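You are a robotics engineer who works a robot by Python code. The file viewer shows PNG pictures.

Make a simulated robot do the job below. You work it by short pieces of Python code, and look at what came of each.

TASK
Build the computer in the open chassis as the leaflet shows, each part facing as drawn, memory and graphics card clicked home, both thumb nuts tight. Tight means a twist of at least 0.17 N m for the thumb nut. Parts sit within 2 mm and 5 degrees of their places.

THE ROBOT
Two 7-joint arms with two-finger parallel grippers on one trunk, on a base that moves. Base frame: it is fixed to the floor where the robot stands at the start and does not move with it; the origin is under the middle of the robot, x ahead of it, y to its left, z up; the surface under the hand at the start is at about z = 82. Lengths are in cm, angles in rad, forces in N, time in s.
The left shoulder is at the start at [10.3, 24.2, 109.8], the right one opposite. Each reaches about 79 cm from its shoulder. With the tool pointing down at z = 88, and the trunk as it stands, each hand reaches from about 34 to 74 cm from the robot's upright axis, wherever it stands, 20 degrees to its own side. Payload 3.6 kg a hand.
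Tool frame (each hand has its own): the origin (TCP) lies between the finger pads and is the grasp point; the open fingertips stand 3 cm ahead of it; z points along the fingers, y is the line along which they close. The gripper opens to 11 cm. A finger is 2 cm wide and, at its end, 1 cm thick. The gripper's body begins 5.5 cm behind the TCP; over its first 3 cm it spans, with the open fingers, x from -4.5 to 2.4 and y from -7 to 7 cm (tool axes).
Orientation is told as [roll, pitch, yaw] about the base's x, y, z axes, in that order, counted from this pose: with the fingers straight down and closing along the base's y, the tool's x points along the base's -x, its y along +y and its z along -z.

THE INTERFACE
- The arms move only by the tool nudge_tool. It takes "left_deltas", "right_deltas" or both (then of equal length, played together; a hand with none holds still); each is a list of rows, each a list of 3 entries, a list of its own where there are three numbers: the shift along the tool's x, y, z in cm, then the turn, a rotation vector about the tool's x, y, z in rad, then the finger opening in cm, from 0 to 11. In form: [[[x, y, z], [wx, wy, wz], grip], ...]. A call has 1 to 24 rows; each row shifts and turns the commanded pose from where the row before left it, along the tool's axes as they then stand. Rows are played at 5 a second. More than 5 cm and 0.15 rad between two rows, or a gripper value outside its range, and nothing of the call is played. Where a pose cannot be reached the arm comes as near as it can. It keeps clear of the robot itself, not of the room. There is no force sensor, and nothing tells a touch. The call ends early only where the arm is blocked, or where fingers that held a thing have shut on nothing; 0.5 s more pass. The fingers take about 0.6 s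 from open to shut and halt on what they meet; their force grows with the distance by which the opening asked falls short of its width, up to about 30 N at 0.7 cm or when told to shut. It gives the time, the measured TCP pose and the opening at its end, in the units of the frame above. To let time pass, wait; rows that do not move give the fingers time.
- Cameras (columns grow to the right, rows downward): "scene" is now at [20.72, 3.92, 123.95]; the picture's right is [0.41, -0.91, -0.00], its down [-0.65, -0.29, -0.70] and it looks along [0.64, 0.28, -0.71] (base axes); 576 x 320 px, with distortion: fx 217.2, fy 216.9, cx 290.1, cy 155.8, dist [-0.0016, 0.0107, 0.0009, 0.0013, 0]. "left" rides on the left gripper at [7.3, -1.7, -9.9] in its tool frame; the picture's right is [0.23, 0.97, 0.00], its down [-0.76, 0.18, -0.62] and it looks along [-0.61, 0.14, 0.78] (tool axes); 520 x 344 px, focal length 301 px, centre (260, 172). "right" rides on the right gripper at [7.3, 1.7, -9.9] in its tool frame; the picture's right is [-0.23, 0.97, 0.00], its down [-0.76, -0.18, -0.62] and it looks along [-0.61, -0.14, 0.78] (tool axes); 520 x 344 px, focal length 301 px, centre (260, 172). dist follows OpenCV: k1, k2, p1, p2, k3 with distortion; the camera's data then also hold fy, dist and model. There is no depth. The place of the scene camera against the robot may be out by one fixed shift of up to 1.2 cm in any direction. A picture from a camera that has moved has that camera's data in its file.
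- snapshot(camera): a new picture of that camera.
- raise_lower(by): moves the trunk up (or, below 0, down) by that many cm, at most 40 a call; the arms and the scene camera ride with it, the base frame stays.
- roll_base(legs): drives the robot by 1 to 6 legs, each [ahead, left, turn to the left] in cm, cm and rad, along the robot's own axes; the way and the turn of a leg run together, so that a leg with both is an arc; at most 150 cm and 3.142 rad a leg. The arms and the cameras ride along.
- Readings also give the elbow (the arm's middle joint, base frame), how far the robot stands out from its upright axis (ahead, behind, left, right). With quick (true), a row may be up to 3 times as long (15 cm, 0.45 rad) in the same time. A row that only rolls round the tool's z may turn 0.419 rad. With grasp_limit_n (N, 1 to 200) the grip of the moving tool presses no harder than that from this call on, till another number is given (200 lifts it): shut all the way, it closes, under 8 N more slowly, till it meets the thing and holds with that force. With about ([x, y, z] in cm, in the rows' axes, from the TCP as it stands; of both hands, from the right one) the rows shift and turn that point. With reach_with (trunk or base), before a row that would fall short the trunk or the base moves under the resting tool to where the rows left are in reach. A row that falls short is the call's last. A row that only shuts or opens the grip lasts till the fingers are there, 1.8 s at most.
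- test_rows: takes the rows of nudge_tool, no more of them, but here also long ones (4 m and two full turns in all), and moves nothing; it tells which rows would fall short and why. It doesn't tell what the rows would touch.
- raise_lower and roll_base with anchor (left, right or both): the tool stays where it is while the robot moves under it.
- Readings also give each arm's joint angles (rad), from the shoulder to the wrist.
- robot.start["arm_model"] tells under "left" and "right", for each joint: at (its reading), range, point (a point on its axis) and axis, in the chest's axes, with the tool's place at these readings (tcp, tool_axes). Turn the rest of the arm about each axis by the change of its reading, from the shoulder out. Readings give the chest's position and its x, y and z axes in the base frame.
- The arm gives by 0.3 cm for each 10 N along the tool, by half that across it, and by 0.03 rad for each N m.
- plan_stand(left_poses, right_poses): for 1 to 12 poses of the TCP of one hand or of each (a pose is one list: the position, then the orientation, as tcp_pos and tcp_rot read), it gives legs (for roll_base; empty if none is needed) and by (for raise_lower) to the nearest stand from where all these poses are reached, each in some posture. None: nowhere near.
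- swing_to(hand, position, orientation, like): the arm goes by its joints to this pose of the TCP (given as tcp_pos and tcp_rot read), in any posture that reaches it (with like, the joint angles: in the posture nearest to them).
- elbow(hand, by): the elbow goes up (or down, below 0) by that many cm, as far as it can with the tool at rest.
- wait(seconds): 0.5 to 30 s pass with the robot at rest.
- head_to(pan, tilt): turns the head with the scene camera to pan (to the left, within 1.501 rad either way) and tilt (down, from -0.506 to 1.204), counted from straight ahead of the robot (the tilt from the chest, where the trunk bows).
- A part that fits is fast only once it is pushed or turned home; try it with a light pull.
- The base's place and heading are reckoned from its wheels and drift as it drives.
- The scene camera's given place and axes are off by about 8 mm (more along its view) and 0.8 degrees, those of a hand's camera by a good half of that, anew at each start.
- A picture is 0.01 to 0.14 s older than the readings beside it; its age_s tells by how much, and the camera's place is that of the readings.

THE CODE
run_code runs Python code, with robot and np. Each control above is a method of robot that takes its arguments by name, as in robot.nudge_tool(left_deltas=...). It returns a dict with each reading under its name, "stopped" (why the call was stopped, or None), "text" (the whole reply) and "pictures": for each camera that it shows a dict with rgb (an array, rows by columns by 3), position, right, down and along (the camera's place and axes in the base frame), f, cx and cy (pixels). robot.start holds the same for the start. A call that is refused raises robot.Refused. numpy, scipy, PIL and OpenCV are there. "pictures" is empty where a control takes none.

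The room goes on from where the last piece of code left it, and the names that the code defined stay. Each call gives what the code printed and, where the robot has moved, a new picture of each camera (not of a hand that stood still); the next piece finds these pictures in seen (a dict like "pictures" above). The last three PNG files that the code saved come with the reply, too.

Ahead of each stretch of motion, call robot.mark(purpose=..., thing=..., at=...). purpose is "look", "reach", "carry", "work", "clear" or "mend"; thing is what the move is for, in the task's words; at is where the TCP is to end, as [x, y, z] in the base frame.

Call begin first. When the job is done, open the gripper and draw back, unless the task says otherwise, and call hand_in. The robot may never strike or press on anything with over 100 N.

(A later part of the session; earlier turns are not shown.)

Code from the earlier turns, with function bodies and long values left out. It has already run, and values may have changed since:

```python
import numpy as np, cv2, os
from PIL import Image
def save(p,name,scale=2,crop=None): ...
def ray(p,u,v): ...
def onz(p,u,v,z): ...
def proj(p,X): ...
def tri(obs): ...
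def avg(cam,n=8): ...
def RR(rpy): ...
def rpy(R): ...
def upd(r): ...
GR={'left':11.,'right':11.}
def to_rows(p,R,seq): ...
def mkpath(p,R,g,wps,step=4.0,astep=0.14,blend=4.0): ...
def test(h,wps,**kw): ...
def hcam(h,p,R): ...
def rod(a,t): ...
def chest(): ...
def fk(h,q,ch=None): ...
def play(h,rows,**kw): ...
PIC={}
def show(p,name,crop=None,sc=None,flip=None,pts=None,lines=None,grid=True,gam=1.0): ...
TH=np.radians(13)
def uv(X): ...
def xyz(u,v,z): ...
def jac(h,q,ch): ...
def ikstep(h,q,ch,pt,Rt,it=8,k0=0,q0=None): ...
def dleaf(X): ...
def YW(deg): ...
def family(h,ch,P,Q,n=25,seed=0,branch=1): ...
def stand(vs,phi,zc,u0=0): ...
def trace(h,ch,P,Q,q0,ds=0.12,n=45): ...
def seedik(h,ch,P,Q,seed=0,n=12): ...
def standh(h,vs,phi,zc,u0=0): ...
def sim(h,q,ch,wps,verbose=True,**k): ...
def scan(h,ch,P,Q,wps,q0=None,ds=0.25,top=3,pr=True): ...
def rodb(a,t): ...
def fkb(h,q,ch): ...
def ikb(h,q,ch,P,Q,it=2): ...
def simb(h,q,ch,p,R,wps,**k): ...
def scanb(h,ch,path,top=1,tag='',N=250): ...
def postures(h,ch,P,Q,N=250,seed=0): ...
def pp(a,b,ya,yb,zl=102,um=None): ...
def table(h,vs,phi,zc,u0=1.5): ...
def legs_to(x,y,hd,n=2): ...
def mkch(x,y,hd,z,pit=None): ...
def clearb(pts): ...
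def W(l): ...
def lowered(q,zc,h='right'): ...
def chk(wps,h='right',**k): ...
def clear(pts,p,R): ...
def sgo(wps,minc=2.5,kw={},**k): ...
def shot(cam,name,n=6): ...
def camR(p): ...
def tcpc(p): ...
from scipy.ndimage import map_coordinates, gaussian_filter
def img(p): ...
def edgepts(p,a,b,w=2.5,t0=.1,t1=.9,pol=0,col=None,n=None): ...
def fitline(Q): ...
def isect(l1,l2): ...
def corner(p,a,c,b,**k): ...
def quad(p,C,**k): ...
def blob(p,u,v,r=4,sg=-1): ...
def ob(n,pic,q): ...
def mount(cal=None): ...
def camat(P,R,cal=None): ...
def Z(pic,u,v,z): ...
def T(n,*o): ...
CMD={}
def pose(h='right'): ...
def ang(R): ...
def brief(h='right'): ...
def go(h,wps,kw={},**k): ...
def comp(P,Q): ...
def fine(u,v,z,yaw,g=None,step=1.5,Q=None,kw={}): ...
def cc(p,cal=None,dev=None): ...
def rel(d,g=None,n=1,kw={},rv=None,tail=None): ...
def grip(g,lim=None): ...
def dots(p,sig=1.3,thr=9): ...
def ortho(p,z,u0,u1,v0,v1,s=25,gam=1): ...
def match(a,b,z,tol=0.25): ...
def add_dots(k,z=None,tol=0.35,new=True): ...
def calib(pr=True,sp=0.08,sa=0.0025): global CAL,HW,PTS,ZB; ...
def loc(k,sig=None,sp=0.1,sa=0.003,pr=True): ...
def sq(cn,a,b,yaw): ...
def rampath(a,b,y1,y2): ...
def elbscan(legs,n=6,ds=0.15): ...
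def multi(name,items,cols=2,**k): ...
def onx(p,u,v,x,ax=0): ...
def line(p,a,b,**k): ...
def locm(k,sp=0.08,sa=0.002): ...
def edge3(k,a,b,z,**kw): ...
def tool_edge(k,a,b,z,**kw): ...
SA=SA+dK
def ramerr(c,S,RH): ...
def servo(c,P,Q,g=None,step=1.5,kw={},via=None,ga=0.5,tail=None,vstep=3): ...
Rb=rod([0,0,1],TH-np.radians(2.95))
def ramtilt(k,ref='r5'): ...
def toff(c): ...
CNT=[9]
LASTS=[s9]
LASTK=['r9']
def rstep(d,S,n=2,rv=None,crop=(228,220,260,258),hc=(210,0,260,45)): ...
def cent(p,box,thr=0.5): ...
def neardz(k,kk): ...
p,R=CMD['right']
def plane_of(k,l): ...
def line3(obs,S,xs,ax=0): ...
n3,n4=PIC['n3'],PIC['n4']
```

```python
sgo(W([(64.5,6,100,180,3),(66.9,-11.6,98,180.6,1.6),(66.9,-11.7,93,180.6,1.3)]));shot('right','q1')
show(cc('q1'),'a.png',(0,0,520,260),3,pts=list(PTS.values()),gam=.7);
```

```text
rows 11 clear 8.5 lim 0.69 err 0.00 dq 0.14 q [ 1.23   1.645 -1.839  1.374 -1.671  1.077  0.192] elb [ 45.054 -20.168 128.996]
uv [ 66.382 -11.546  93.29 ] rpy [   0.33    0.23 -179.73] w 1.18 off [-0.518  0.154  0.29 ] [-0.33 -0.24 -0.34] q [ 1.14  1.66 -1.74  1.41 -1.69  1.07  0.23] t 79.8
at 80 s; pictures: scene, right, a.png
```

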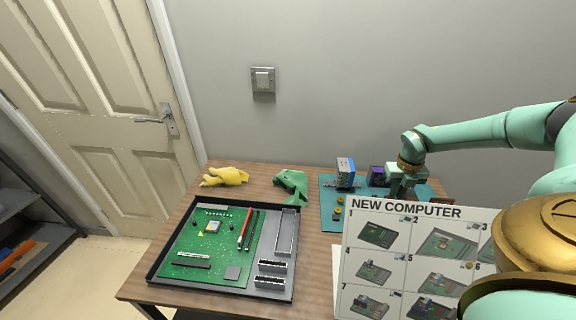

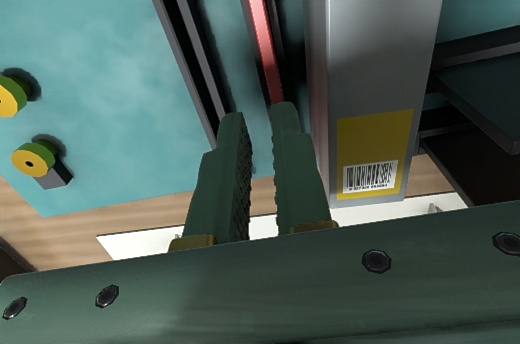

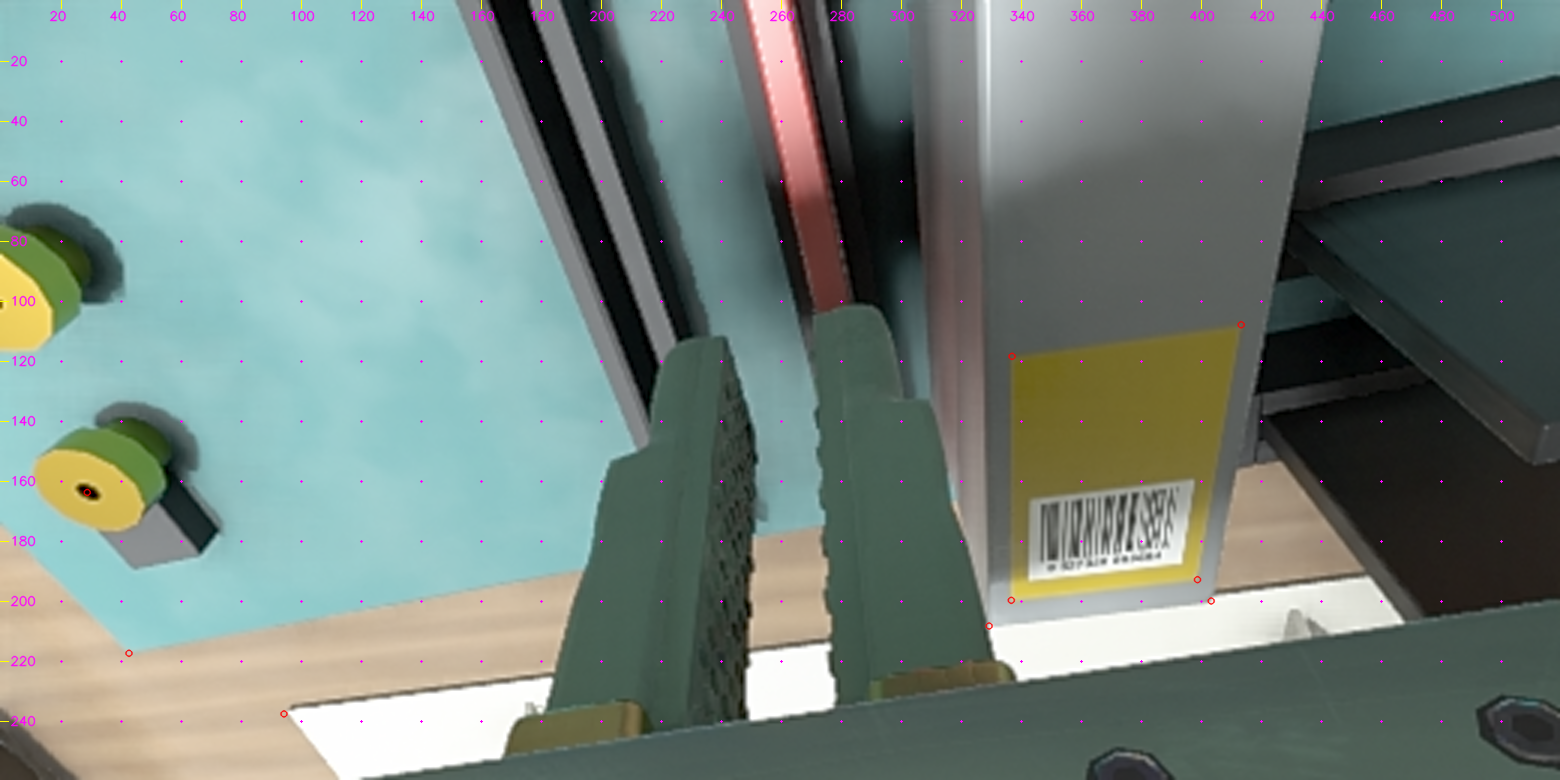

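```python
def automat(k):
    p=PIC[k];c=cc(k);ins=lambda q:12<q[0]<510 and 8<q[1]<262-0.14*q[0]
    for n in('nutA','nutB'):
        if n in GONE: continue
        q=proj(c,PTS[n])[0]
        if ins(q) and (q[0]<120): ob(n,k,blob(p,*q,7))
    if 'psu' not in GONE:
        C=proj(c,[PTS[f'lab{i}'] for i in range(4)])
        if all(ins(q) for q in C):
            for i,q in enumerate(quad(p,C,w=3,col=(.5,.5,-1))):
                if np.isfinite(q).all(): ob(f'lab{i}',k,q)
    return locm(k)
GONE=set();q1=PIC['q1']
ob('mat','q1',corner(q1,(3,178),(44,216),(150,197),col=(-1,.5,.5)));ob('foot','q1',corner(q1,(112,258),(95.5,236),(170,227)))
automat('q1');calib(False);c=cc('q1');print(uv(c['Pt']),[uv(PTS[n]) for n in('psu0','psu1','mat','nutA')])
e1=edge3('q1',(247.5,3),(271,102),86.15,col=(1,-.5,-.5));e2=edge3('q1',(264.5,3),(283,99),86.15,col=(1,-.5,-.5));print((e1+e2)/2)
Qg=YW(180.6)
servo(c,xyz(66.85,-12.2,89.8),Qg,via=xyz(66.85,-11.85,90.4),step=0.4,vstep=1.5);shot('right','q2');c=automat('q2')
show(c,'a.png',(0,0,520,260),3,pts=list(PTS.values()),gam=.7);
```

```text
q1 7 dev [ 0.033 -0.016  0.014] [ 0.043  0.047 -0.001] res [-0.  -0.   0.1 -0.1 -0.1  0.   0.1  0.1  0.2 -0.2 -0.4  0.7  0.   0. ] 
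  true [ 66.402 -11.55   93.305] [   0.29     0.188 -179.736]
cal [-0.361 -0.12   0.541] [ 0.124  0.059 -0.031] [0.963 0.055] sd [0.018 0.013 0.028] [0.043 0.047 0.05 ] med px 0.05609451067211779 ZB 83.518 0.04 [ 0.008 -0.038]
[ 66.395 -11.547  93.309] [array([ 60.603, -14.207,  90.642]), array([ 75.624, -15.271,  90.639]), array([57.002, 12.084, 82.505]), array([64.127,  6.408, 84.86 ])]
[[ 70.783 -12.319  86.15 ]
 [ 65.562 -12.375  86.15 ]]
uv [ 67.031 -12.268  89.797] rpy [   0.1    -0.16 -179.27] w 1.18 off [-0.324  0.085  0.306] [-0.27  0.05 -0.03] q [ 1.08  1.56 -1.8   1.27 -1.54  0.96  0.16] t 81.1 
Traceback (most recent call last):
  File "code78", line 13, in automat
    return locm(k)
  File "code59", line 14, in locm
    s=least_squares(res,np.zeros(6),x_scale='jac');DEV[k]=s.x;c=cc(k)
  File "code59", line 13, in res
    r=(proj(cc(k,dev=d),X)-U).ravel();return np.r_[r/(1+(r/0.6)**2)**.25/0.35,d[:3]/sp,d[3:]/sa]
       ~~~~^^^^^^^^^^^^^^^
  File "code2", line 17, in proj
    X=np.atleast_2d(np.array(X,float))-np.array(p['position'])
      ~~~~~~~~~~~~~~~~~~~~~~~~~~~~~~~~^~~~~~~~~~~~~~~~~~~~~~~~
ValueError: operands could not be broadcast together with shapes (1,0) (3,)
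at 81 s; pictures: scene, right
```

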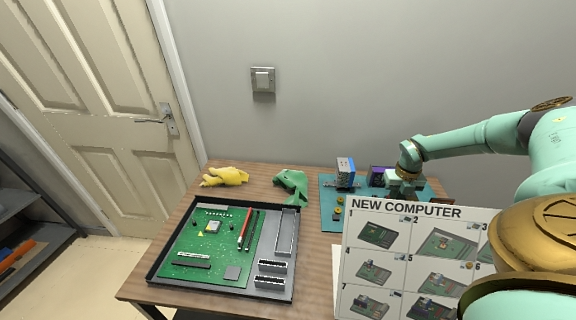

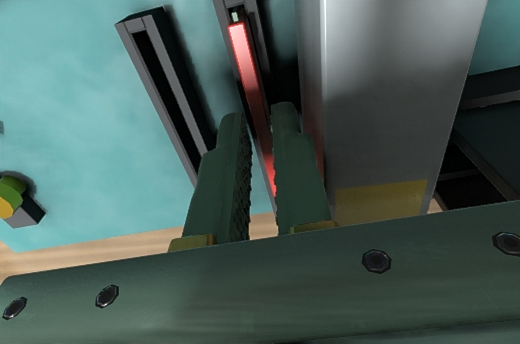

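```python
q2=PIC['q2'];ob('lab1','q2',corner(q2,(336,222),(335,189),(427,179),col=(.5,.5,-1)));ob('lab2','q2',corner(q2,(335,189),(427.5,179),(421,212),col=(.5,.5,-1)));c=locm('q2')
zt=c['Pt'][2]-86.15
e1=tool_edge('q2',(227.5,27),(272,185),zt,col=(1,-.5,-.5));e2=tool_edge('q2',(245,24),(270,130),zt,col=(1,-.5,-.5));print(e1,e2,(e1+e2)/2)
print('psu edge',tool_edge('q2',(322,5),(325,170),c['Pt'][2]-90.6,w=3))
show(c,'a.png',(150,0,380,245),gam=.6);
```

```text
q2 2 dev [ 0.095 -0.106 -0.101] [-0.036 -0.051  0.015] res [ 0.1 -0.1 -0.  -0. ] 
  true [ 67.139 -12.383  89.696] [   0.139   -0.108 -179.256]
[[ 4.361 -0.406  3.546]
 [-4.167 -0.381  3.546]] [[ 4.311  0.336  3.546]
 [-0.617  0.293  3.546]] [[ 4.336 -0.035  3.546]
 [-2.392 -0.044  3.546]]
psu edge [[ 5.219  2.687 -0.904]
 [-0.052  2.293 -0.904]]
at 81 s; pictures: a.png
```

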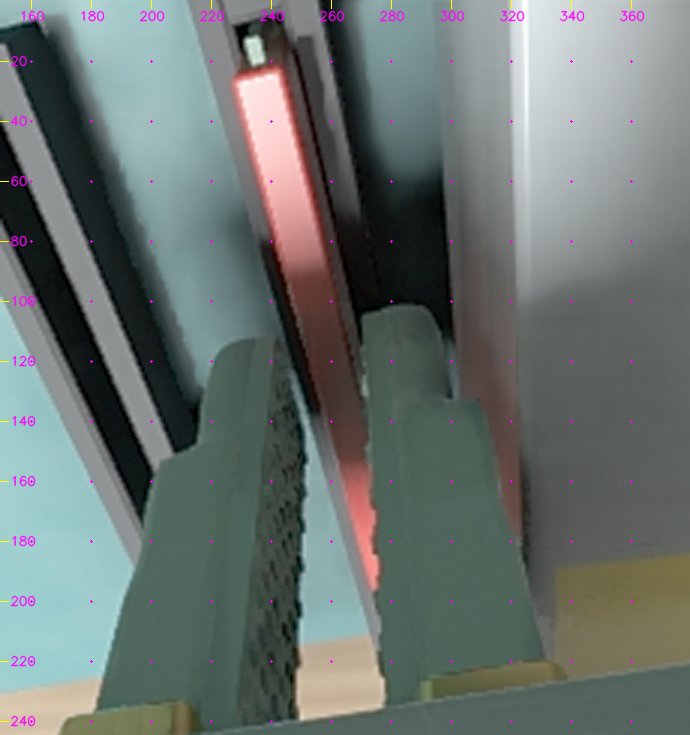

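```python
rel((-0.35,0.07,-1.7),n=3);shot('right','q3');q3=PIC['q3'];c=cc('q3')
def ramline(k,zt):
    C0=camat(np.zeros(3),np.eye(3));o=[]
    for y,xe in((-0.35,0.5),(0.35,1.0)):
        a,b=proj(C0,[[4.2,y,zt],[xe,y,zt]]);o.append(tool_edge(k,a,b,zt,col=(1,-.6,-.4),w=5))
    print((o[0]+o[1])/2,o[1][:,1]-o[0][:,1]);return ((o[0]+o[1])/2)[1,1]
y0=ramline('q3',c['Pt'][2]-86.15)
assert abs(y0)<0.2 and 87.85<c['Pt'][2]<88.3
if abs(y0)>0.06: rel((0,-y0,0),tail=0)
else: grip(0)
shot('right','q4');c4=cc('q4')
multi('a.png',[('q3',(200,0,320,140),5),('q4',(200,0,320,140),5)],gam=.6)
```

```text
uv [ 66.677 -12.414  88.163] rpy [   0.19   -0.07 -179.42] w 1.17 off [-0.328 -0.131  0.373] [-0.36 -0.04 -0.18] q [ 1.04  1.54 -1.83  1.25 -1.5   0.9   0.17] t 82.0 
[[ 4.198 -0.078  2.013]
 [ 0.744 -0.098  2.013]] [0.734 0.698]
uv [ 66.616 -12.338  88.069] rpy [   0.24   -0.12 -179.43] w 0.59 off [-0.389 -0.153  0.278] [-0.41  0.01 -0.18] q [ 1.04  1.53 -1.82  1.25 -1.5   0.9   0.17] t 82.7
at 83 s; pictures: scene, right, a.png
```

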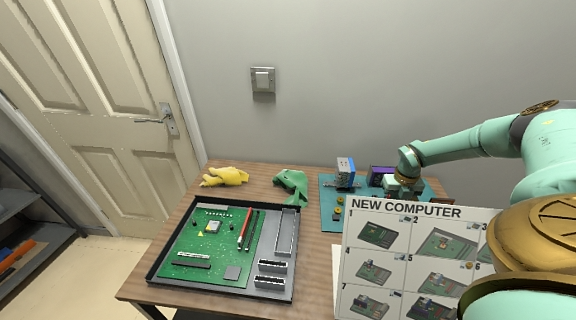

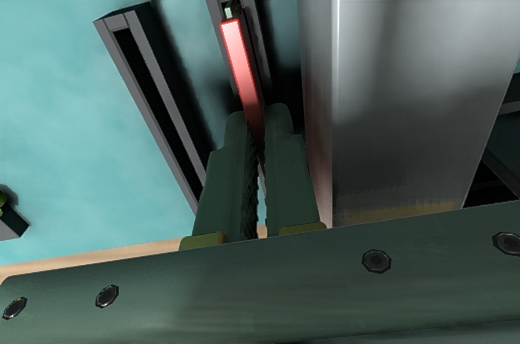

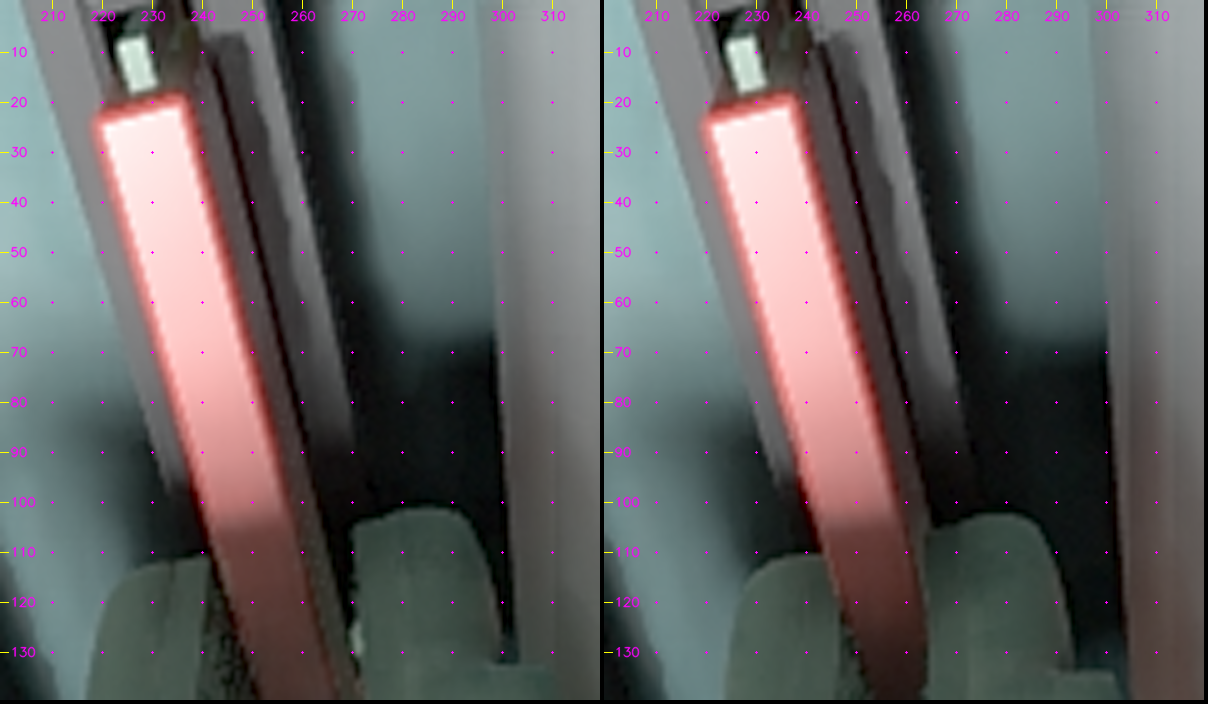

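```python
robot.mark(purpose="carry",thing="second memory stick",at=xyz(55.9,33.5,89.2).tolist())
p,R=CMD['right']
sgo([(p+[0,0,3],None,None,1.5),(p+xyz(0,0.7,10),None,None),(xyz(62,16,100),YW(179),None),(xyz(56.0,33.3,96.5),YW(177.1),None),(xyz(56.0,33.45,92.4),None,None,2)],blend=3)
shot('right','q5');c=loc('q5');sq5=shot('scene','sq5',8)
show(c,'a.png',(130,0,400,245),gam=.6)
multi('b.png',[('q4',(200,0,270,60),9),('q5',(200,0,270,60),9)],gam=.5)
```

```text
rows 17 clear 5.5 lim 0.58 err 0.00 dq 0.14 q [ 1.228  0.694 -1.514  1.316 -2.281  1.544  1.078] elb [ 50.71    6.29  119.898]
uv [55.855 33.249 92.525] rpy [  0.13   0.09 177.05] w 0.59 off [-0.145 -0.201  0.125] [-0.13 -0.08 -0.05] q [ 1.22  0.7  -1.49  1.34 -2.3   1.56  1.08] t 86.9 
q5 matched 32 of 32
  dev [ 0.022 -0.044 -0.054] [-0.01  -0.038  0.059] rms px 0.18
  true [55.887 33.202 92.471] [  0.134   0.123 177.11 ]
at 87 s; pictures: scene, right, a.png, b.png
```

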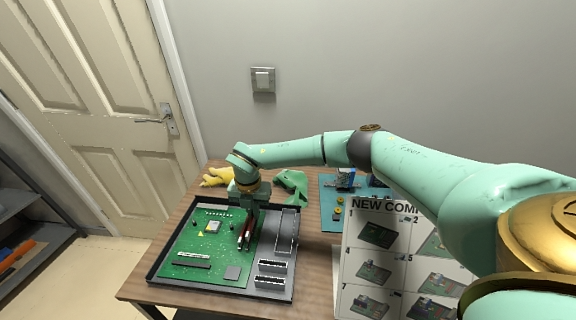

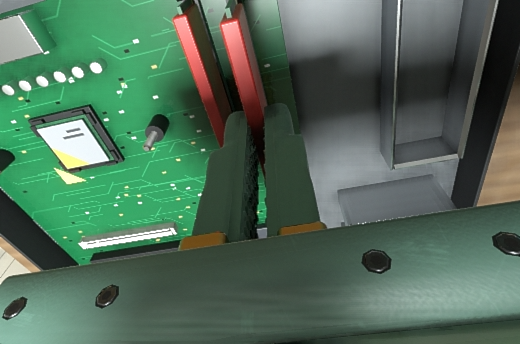

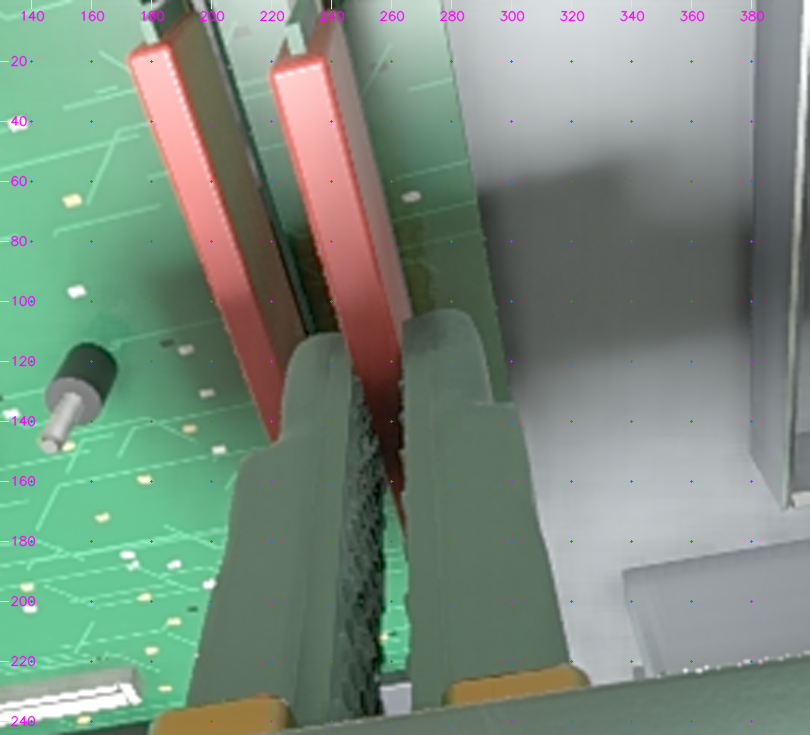

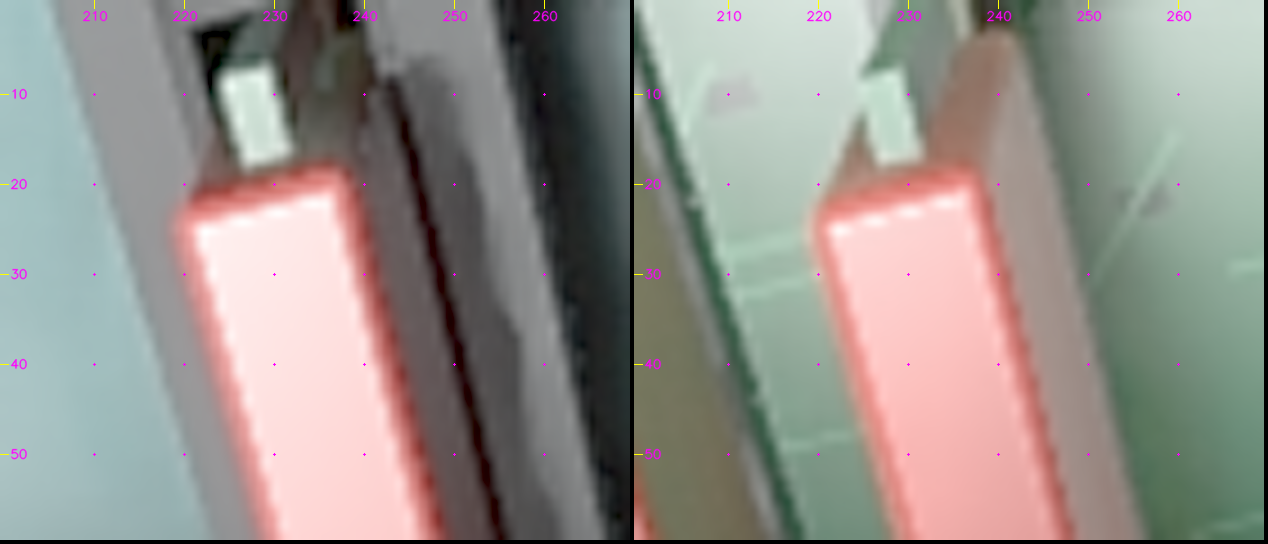

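```python
C0=camat(np.zeros(3),np.eye(3))
for nm,t_,b_,zt in(('r5',(230.5,27.2),(241,8),1.83),('r9',(230.5,26.1),(241,9.4),1.83),('r13',(230.5,27.3),(240.5,10.1),1.62),('q5',(229,19.3),(240,2.6),1.92)):
    a=onz(C0,*t_,zt);b=onz(C0,*b_,zt+2.75);print(nm,a,b,'tilt',np.degrees((a[0]-b[0])/2.75))
sp=onz(C0,229,19.3,1.92);pe=onz(C0,226.5,7,2.32);print(sp,pe)
RH=np.array([pe[0]-6.665,0,5.47]);calib(False);dK2=PTS['keyB']-xyz(53.939,33.669,84.151);SB=xyz(54.51,33.61,83.7)+dK2+Rb@[0.04,0.03,0];print(uv(SB))
c=cc('q5');Qr=rod([0,0,1],TH-np.radians(2.95))@RR([0,np.radians(0.0),np.pi]);Pr=SB-Qr@RH;print(uv(Pr))
servo(c,Pr+[0,0,1.9],Qr,step=0.7,via=Pr+[0,0,2.7]);shot('right','q6');c=loc('q6');ramerr(c,SB,RH);toff(c)
```

```text
r5 [4.675 0.004 1.83 ] [4.725 0.248 4.58 ] tilt -1.0447849029784086
r9 [4.709 0.014 1.83 ] [4.675 0.234 4.58 ] tilt 0.6939033339824973
r13 [4.715 0.033 1.62 ] [4.689 0.228 4.37 ] tilt 0.5261107237735284
q5 [4.908 0.012 1.92 ] [4.912 0.251 4.67 ] tilt -0.07665035583359574
[4.908 0.012 1.92 ] [ 5.227 -0.016  2.32 ]
cal [-0.357 -0.12   0.536] [ 0.124  0.058 -0.034] [0.964 0.056] sd [0.018 0.013 0.028] [0.043 0.046 0.05 ] med px 0.05670639644284492 ZB 83.525 0.04 [ 0.004 -0.04 ]
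[54.539 33.636 83.68 ]
[55.975 33.562 89.15 ]
uv [56.019 33.74  91.085] rpy [  0.13   0.09 177.16] w 0.59 off [-0.07  -0.068  0.11 ] [-0.2  -0.13  0.11] q [ 1.19  0.67 -1.49  1.27 -2.3   1.53  1.07] t 87.7 
q6 matched 25 of 25
  dev [ 0.029 -0.    -0.043] [-0.027 -0.044 -0.027] rms px 0.19
  true [56.06  33.733 91.042] [  0.153   0.132 177.132]
   end 1 [0.088 0.168 1.905]
   end -1 [0.088 0.149 1.874]
   true-cmd [-0.026 -0.077  0.067] [-0.22  -0.19   0.088]
at 88 s; pictures: scene, right
```

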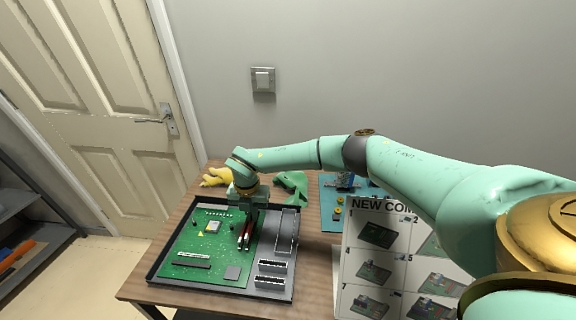

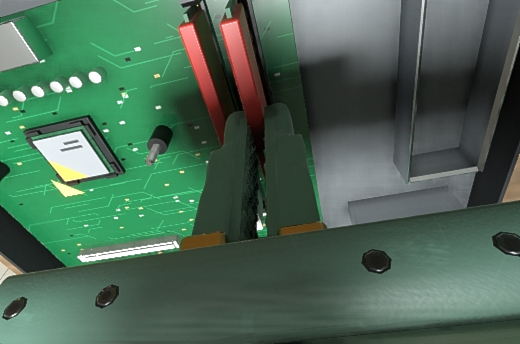

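```python
RT=((221.5,21),(237.5,17.5));REF='q5';LASTK[0]='q6';LASTS[0]=sq5
p,R=CMD['right'];a=p+Rb@[-0.07,-0.13,-0.1];CMD['right']=(a+[0,0,-0.95],R)
play('right',to_rows(p,R,[(a,R,0),(a+[0,0,-0.3],R,0),(a+[0,0,-0.6],R,0),(a+[0,0,-0.95],R,0)]));shot('right','q7');c=loc('q7');ramerr(c,SB,RH);ramtilt('q7','q5');toff(c);LASTK[0]='q7'
show(c,'a.png',(160,0,330,130),gam=.5);
```

```text
uv [55.93  33.658 90.107] rpy [  0.16   0.14 176.98] w 0.59 off [-0.083 -0.024  0.182] [-0.23 -0.19 -0.06] q [ 1.18  0.66 -1.49  1.26 -2.3   1.51  1.07] t 88.8 
q7 matched 20 of 20
  dev [ 0.022 -0.024  0.043] [0.085 0.039 0.054] rms px 0.14
  true [55.941 33.657 90.15 ] [  0.073   0.098 177.034]
   end 1 [-0.03   0.085  1.01 ]
   end -1 [-0.03   0.088  0.987]
   top edge row shift 0.08
   true-cmd [-0.07  -0.029  0.225] [-0.141 -0.156 -0.009]
at 89 s; pictures: scene, right, a.png
```

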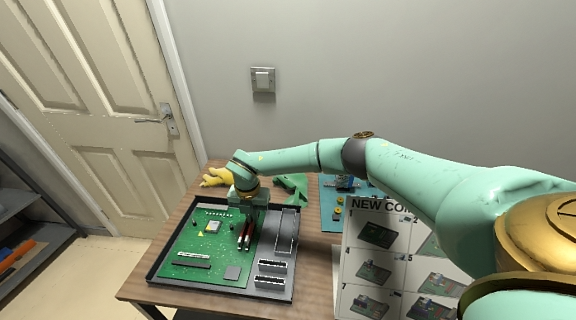

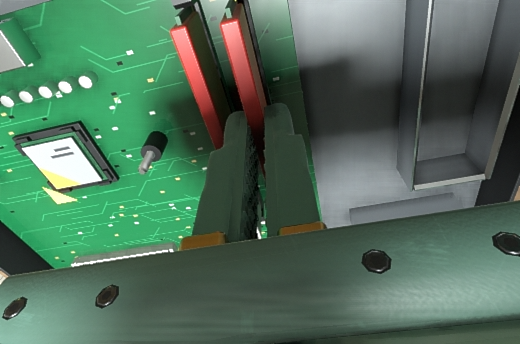

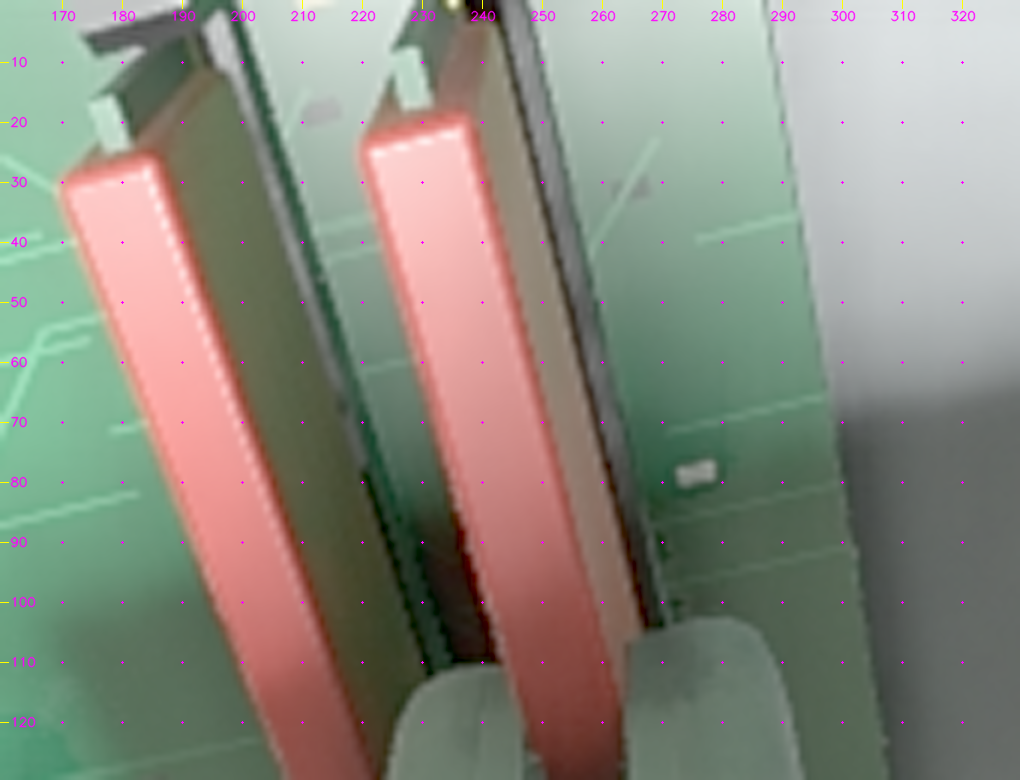

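```python
c=rstep((0.01,-0.09,-0.7),SB,n=3,hc=(205,0,255,45))
```

```text
uv [55.973 33.511 89.626] rpy [ -0.32  -0.29 176.76] w 0.59 off [-0.05  -0.081  0.401] [ 0.26  0.21 -0.29] q [ 1.16  0.66 -1.48  1.24 -2.29  1.49  1.06] t 89.7 
r14 matched 17 of 17
  true [55.982 33.637 89.65 ] [ -0.314  -0.302 176.738]
   end 1 [-0.026  0.077  0.473]
   end -1 [-0.025  0.15   0.544]
   top edge row shift 0.11
   true-cmd [-0.043  0.043  0.425] [ 0.247  0.244 -0.306]
at 90 s; pictures: scene, right, a.png
```

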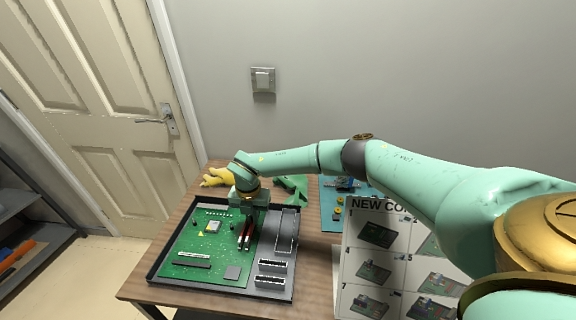

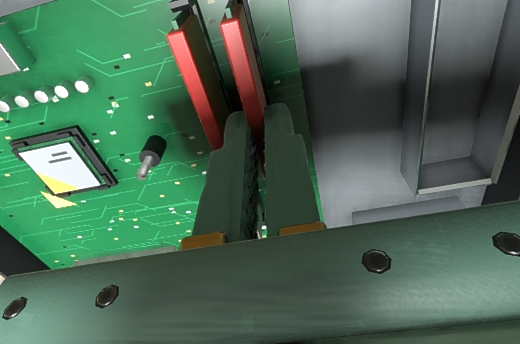

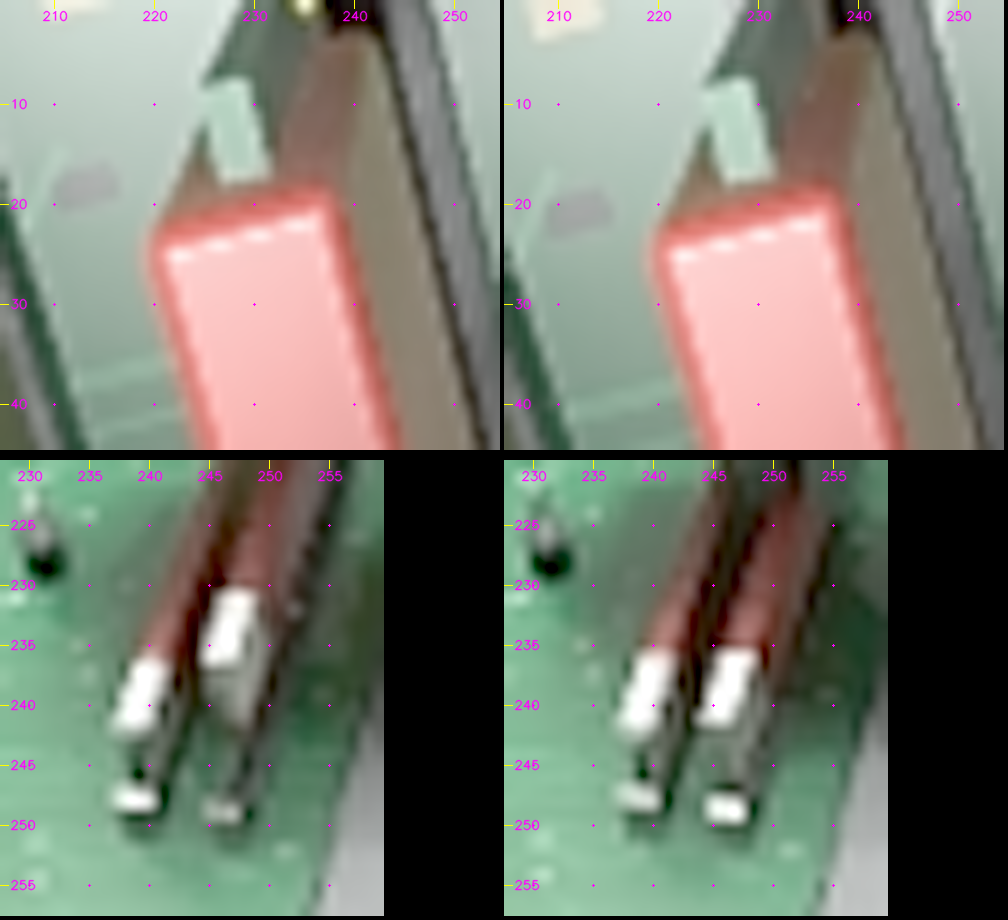

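```python
c=rstep((0,-0.08,0.12),SB,n=1,rv=(-0.2,0,0.2),hc=(205,0,255,45))
```

```text
uv [55.854 33.623 89.664] rpy [ -0.13  -0.31 176.96] w 0.59 off [-0.169  0.111  0.319] [ 0.28  0.25 -0.29] q [ 1.17  0.66 -1.48  1.24 -2.29  1.5   1.06] t 90.2 
r15 matched 20 of 20
  true [55.982 33.639 89.658] [ -0.185  -0.293 177.019]
   end 1 [-0.025  0.092  0.481]
   end -1 [-0.025  0.099  0.55 ]
   top edge row shift 0.21
   true-cmd [-0.047  0.124  0.312] [ 0.317  0.246 -0.225]
at 90 s; pictures: scene, a.png
```

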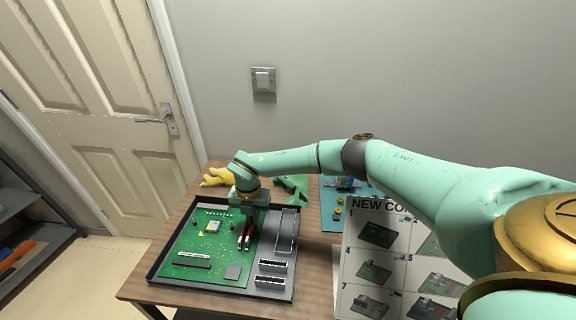

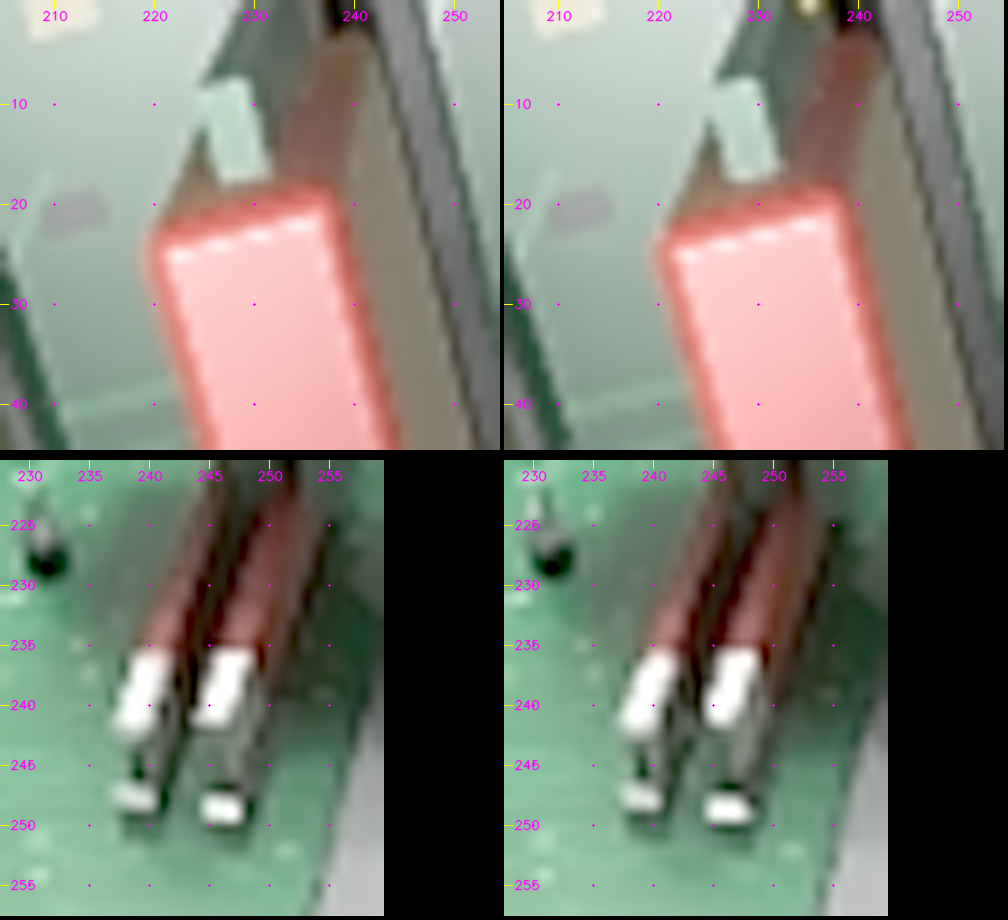

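```python
robot.mark(purpose="work",thing="second memory stick",at=Pr.tolist())
p,R=CMD['right'];a=p+Rb@[0,-0.08,0]
def rsteps(ds,S,hc=(205,0,255,45),crop=(228,220,260,258)):
    p,R=CMD['right'];seq=[(p+Rb@np.array(d,float),R,GR['right']) for d in ds];CMD['right']=seq[-1][:2];play('right',to_rows(p,R,seq))
    CNT[0]+=1;k=f'r{CNT[0]}';shot('right',k);c=loc(k,pr=False);ramerr(c,S,RH);ramtilt(k,REF);toff(c);s=shot('scene','s'+k,8)
    multi('a.png',[(LASTK[0],hc,10),(k,hc,10),(LASTS[0],crop,12),(s,crop,12)],gam=.55);LASTS[0]=s;LASTK[0]=k;return c
c=rsteps([(0,-0.08,0),(0,-0.08,-0.2),(0,-0.08,-0.45),(0,-0.08,-0.7)],SB)
```

```text
uv [56.056 33.764 89.442] rpy [ -0.31  -0.49 176.96] w 0.59 off [0.038 0.332 0.796] [ 0.46  0.42 -0.28] q [ 1.16  0.65 -1.48  1.23 -2.29  1.49  1.06] t 91.3 
r16 matched 18 of 18
  true [56.013 33.623 89.493] [ -0.249  -0.516 177.021]
   end 1 [-0.015  0.084  0.296]
   end -1 [-0.015  0.091  0.417]
   top edge row shift 0.04
   true-cmd [-0.016  0.19   0.847] [ 0.381  0.469 -0.224]
at 91 s; pictures: scene, a.png
```

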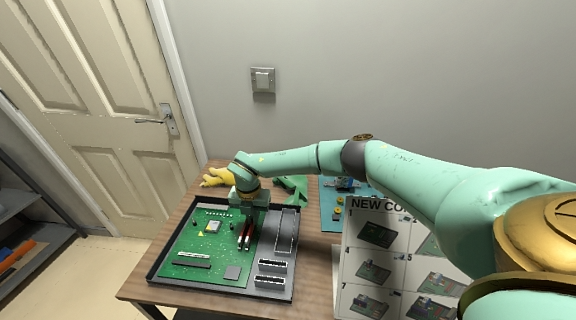

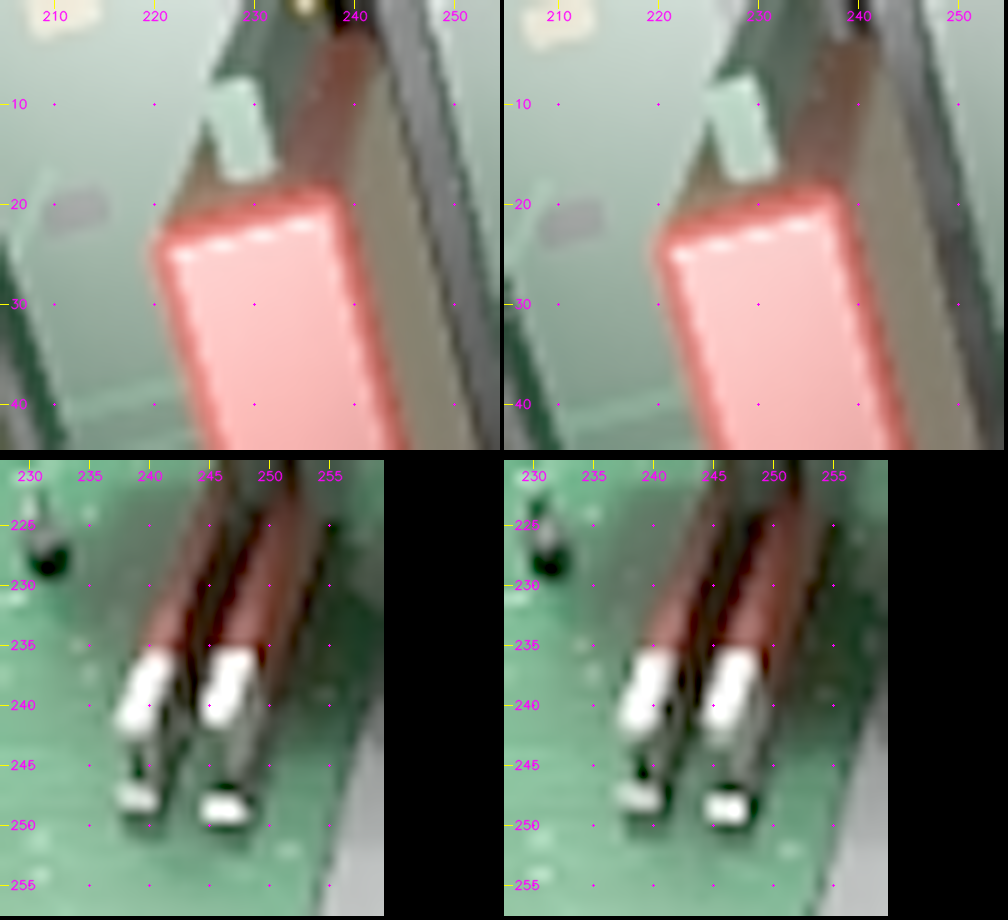

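```python
c=rsteps([(0,0,-0.35),(0,0,-0.7)],SB)
```

```text
uv [55.993 33.626 89.279] rpy [ -0.27   0.15 176.98] w 0.63 off [-0.026  0.194  1.333] [ 0.39 -0.22 -0.26] q [ 1.16  0.65 -1.48  1.23 -2.3   1.48  1.06] t 92.1 
r17 matched 18 of 18
  true [55.989 33.613 89.334] [ -0.353   0.13  177.   ]
   end 1 [0.024 0.081 0.197]
   end -1 [0.024 0.093 0.166]
   top edge row shift 0.91
   true-cmd [-0.039  0.179  1.389] [ 0.486 -0.177 -0.243]
at 92 s; pictures: scene, a.png
```

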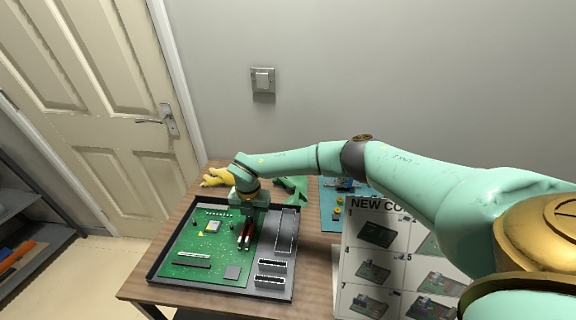

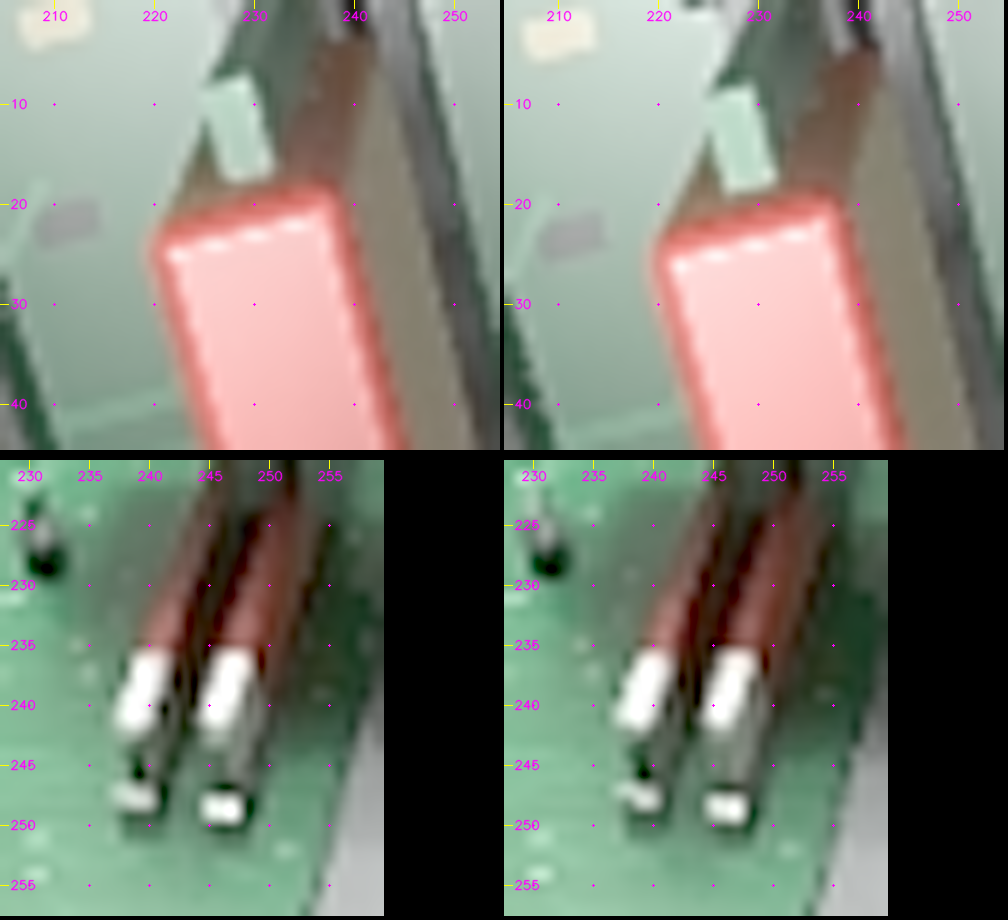

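```python
robot.mark(purpose="mend",thing="second memory stick",at=Pr.tolist())
c=rsteps([(0,0,0.6),(0,0,1.2),(0,0,1.65)],SB)
```

```text
uv [55.959 33.534 89.501] rpy [ -0.17  -0.05 177.16] w 0.6 off [-0.06   0.102 -0.094] [ 0.3  -0.01 -0.09] q [ 1.16  0.66 -1.49  1.25 -2.3   1.49  1.07] t 93.1 
r18 matched 19 of 19
  true [55.994 33.561 89.465] [ -0.134   0.026 177.101]
   end 1 [0.022 0.017 0.317]
   end -1 [0.022 0.006 0.311]
   top edge row shift 1.07
   true-cmd [-0.031  0.127 -0.131] [ 0.267 -0.073 -0.142]
at 93 s; pictures: scene, a.png
```

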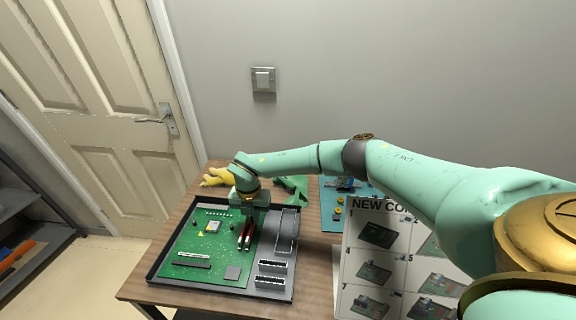

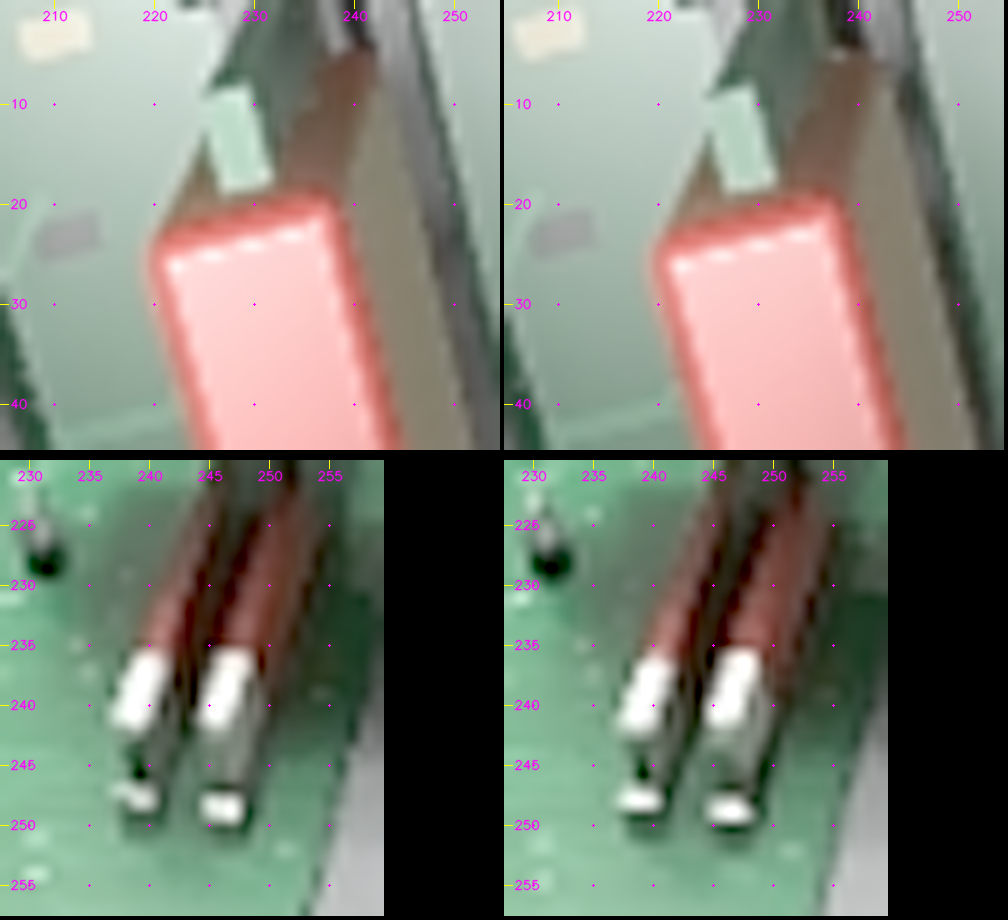

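```python
import matplotlib
```

```text
Traceback (most recent call last):
  File "code89", line 2, in <module>
    import matplotlib
ModuleNotFoundError: No module named 'matplotlib'
at 93 s; pictures: none, as the robot has not moved
```

```python
def prof(k,z,xs,ys):
    c=cc(k);C0=camat(np.zeros(3),np.eye(3));zt=c['Pt'][2]-z;o=[]
    for y in ys:
        q=proj(C0,[[x,y,zt] for x in xs]);o.append([map_coordinates(img(c)[...,ch],[q[:,1],q[:,0]],order=1,mode='nearest').mean() for ch in range(3)])
    return np.array(o)
def toolortho(k,z,x0,x1,y0,y1,s=120,gam=.5):
    c=dict(cc(k));zt=c['Pt'][2]-z;C0=camat(np.zeros(3),np.eye(3));X,Y=np.meshgrid(np.arange(x1,x0,-1/s),np.arange(y0,y1,1/s),indexing='ij')
    q=proj(C0,np.stack([X,Y,0*X+zt],-1).reshape(-1,3)).reshape(*X.shape,2).astype(np.float32);o=cv2.remap(img(c).astype(np.float32),q[...,0],q[...,1],cv2.INTER_CUBIC);o=(255*(np.clip(o,0,255)/255)**gam).astype(np.uint8)
    for y in np.arange(np.ceil(y0*5)/5,y1,0.2):
        for r in range(0,o.shape[0],60): cv2.line(o,(int((y-y0)*s),r),(int((y-y0)*s),r+6),(0,255,255) if abs(y)<.01 else (255,0,255))
    cv2.putText(o,k,(3,25),0,.6,(255,255,0),1);return o
Image.fromarray(np.hstack([toolortho(k,84.15,1,5.2,-0.8,0.9,150) for k in('r10','r11','r13','r17','r18')])).save('a.png')
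ys=np.arange(0.2,0.8,0.04);print(ys)
for k in('r10','r11','r13','r17','r18'):print(k,prof(k,84.15,np.linspace(3.5,4.6,20),ys)[:,0].round().astype(int))
```

```text
[0.2  0.24 0.28 0.32 0.36 0.4  0.44 0.48 0.52 0.56 0.6  0.64 0.68 0.72
 0.76 0.8 ]
r10 [ 59  59  64  69  70  67  46  60 102 105 103 104 105 106 108 109]
r11 [ 60  61  61  63  55  44  79 102 100 101 102 103 105 107 109 110]
r13 [ 61  61  62  66  54  46  84  99  97  98  99 100 102 103 105 106]
r17 [ 79  78  68  52  49  47  37  47  93 105 103 104 106 108 110 112]
r18 [ 77  74  49  31  26  32  63  91  91  91  93  96  99 102 104 107]
at 93 s; pictures: a.png
```

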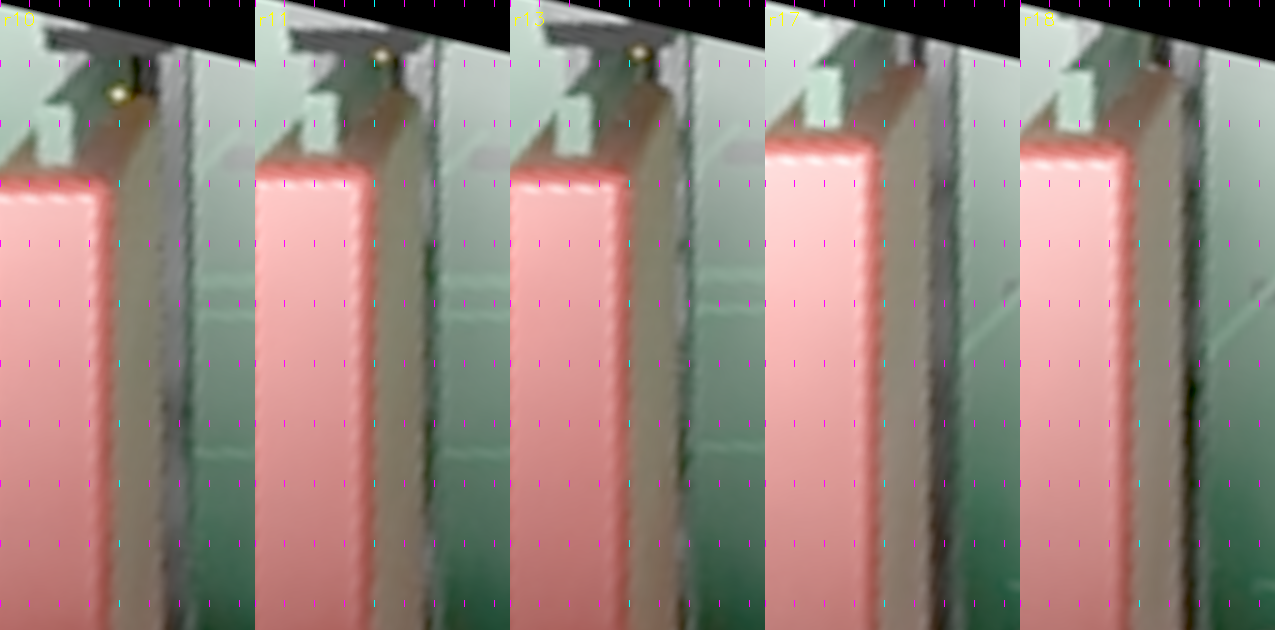

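```python
robot.mark(purpose="work",thing="second memory stick",at=Pr.tolist())
c=rsteps([(0,-0.06,0),(0,-0.06,-0.3),(0,-0.06,-0.6),(0,-0.06,-0.85)],SB)
Image.fromarray(np.hstack([toolortho(k,84.15,1,5.2,-0.8,0.9,150) for k in('r13','r18',LASTK[0])])).save('b.png')
print(prof(LASTK[0],84.15,np.linspace(3.5,4.6,20),ys)[:,0].round().astype(int))
```

```text
uv [55.999 33.553 89.392] rpy [ -0.21  -0.2  177.05] w 0.6 off [-0.017  0.181  0.646] [ 0.35  0.13 -0.2 ] q [ 1.16  0.66 -1.48  1.24 -2.3   1.49  1.06] t 94.0 
r19 matched 18 of 18
  true [56.006 33.526 89.462] [ -0.232  -0.158 177.044]
   end 1 [ 0.017 -0.013  0.298]
   end -1 [ 0.017 -0.011  0.335]
   top edge row shift 1.08
   true-cmd [-0.018  0.153  0.716] [ 0.364  0.111 -0.199]
[ 76  71  38  13  23  48  80  85  84  86  89  92  95  99 102 104]
at 94 s; pictures: scene, a.png, b.png
```

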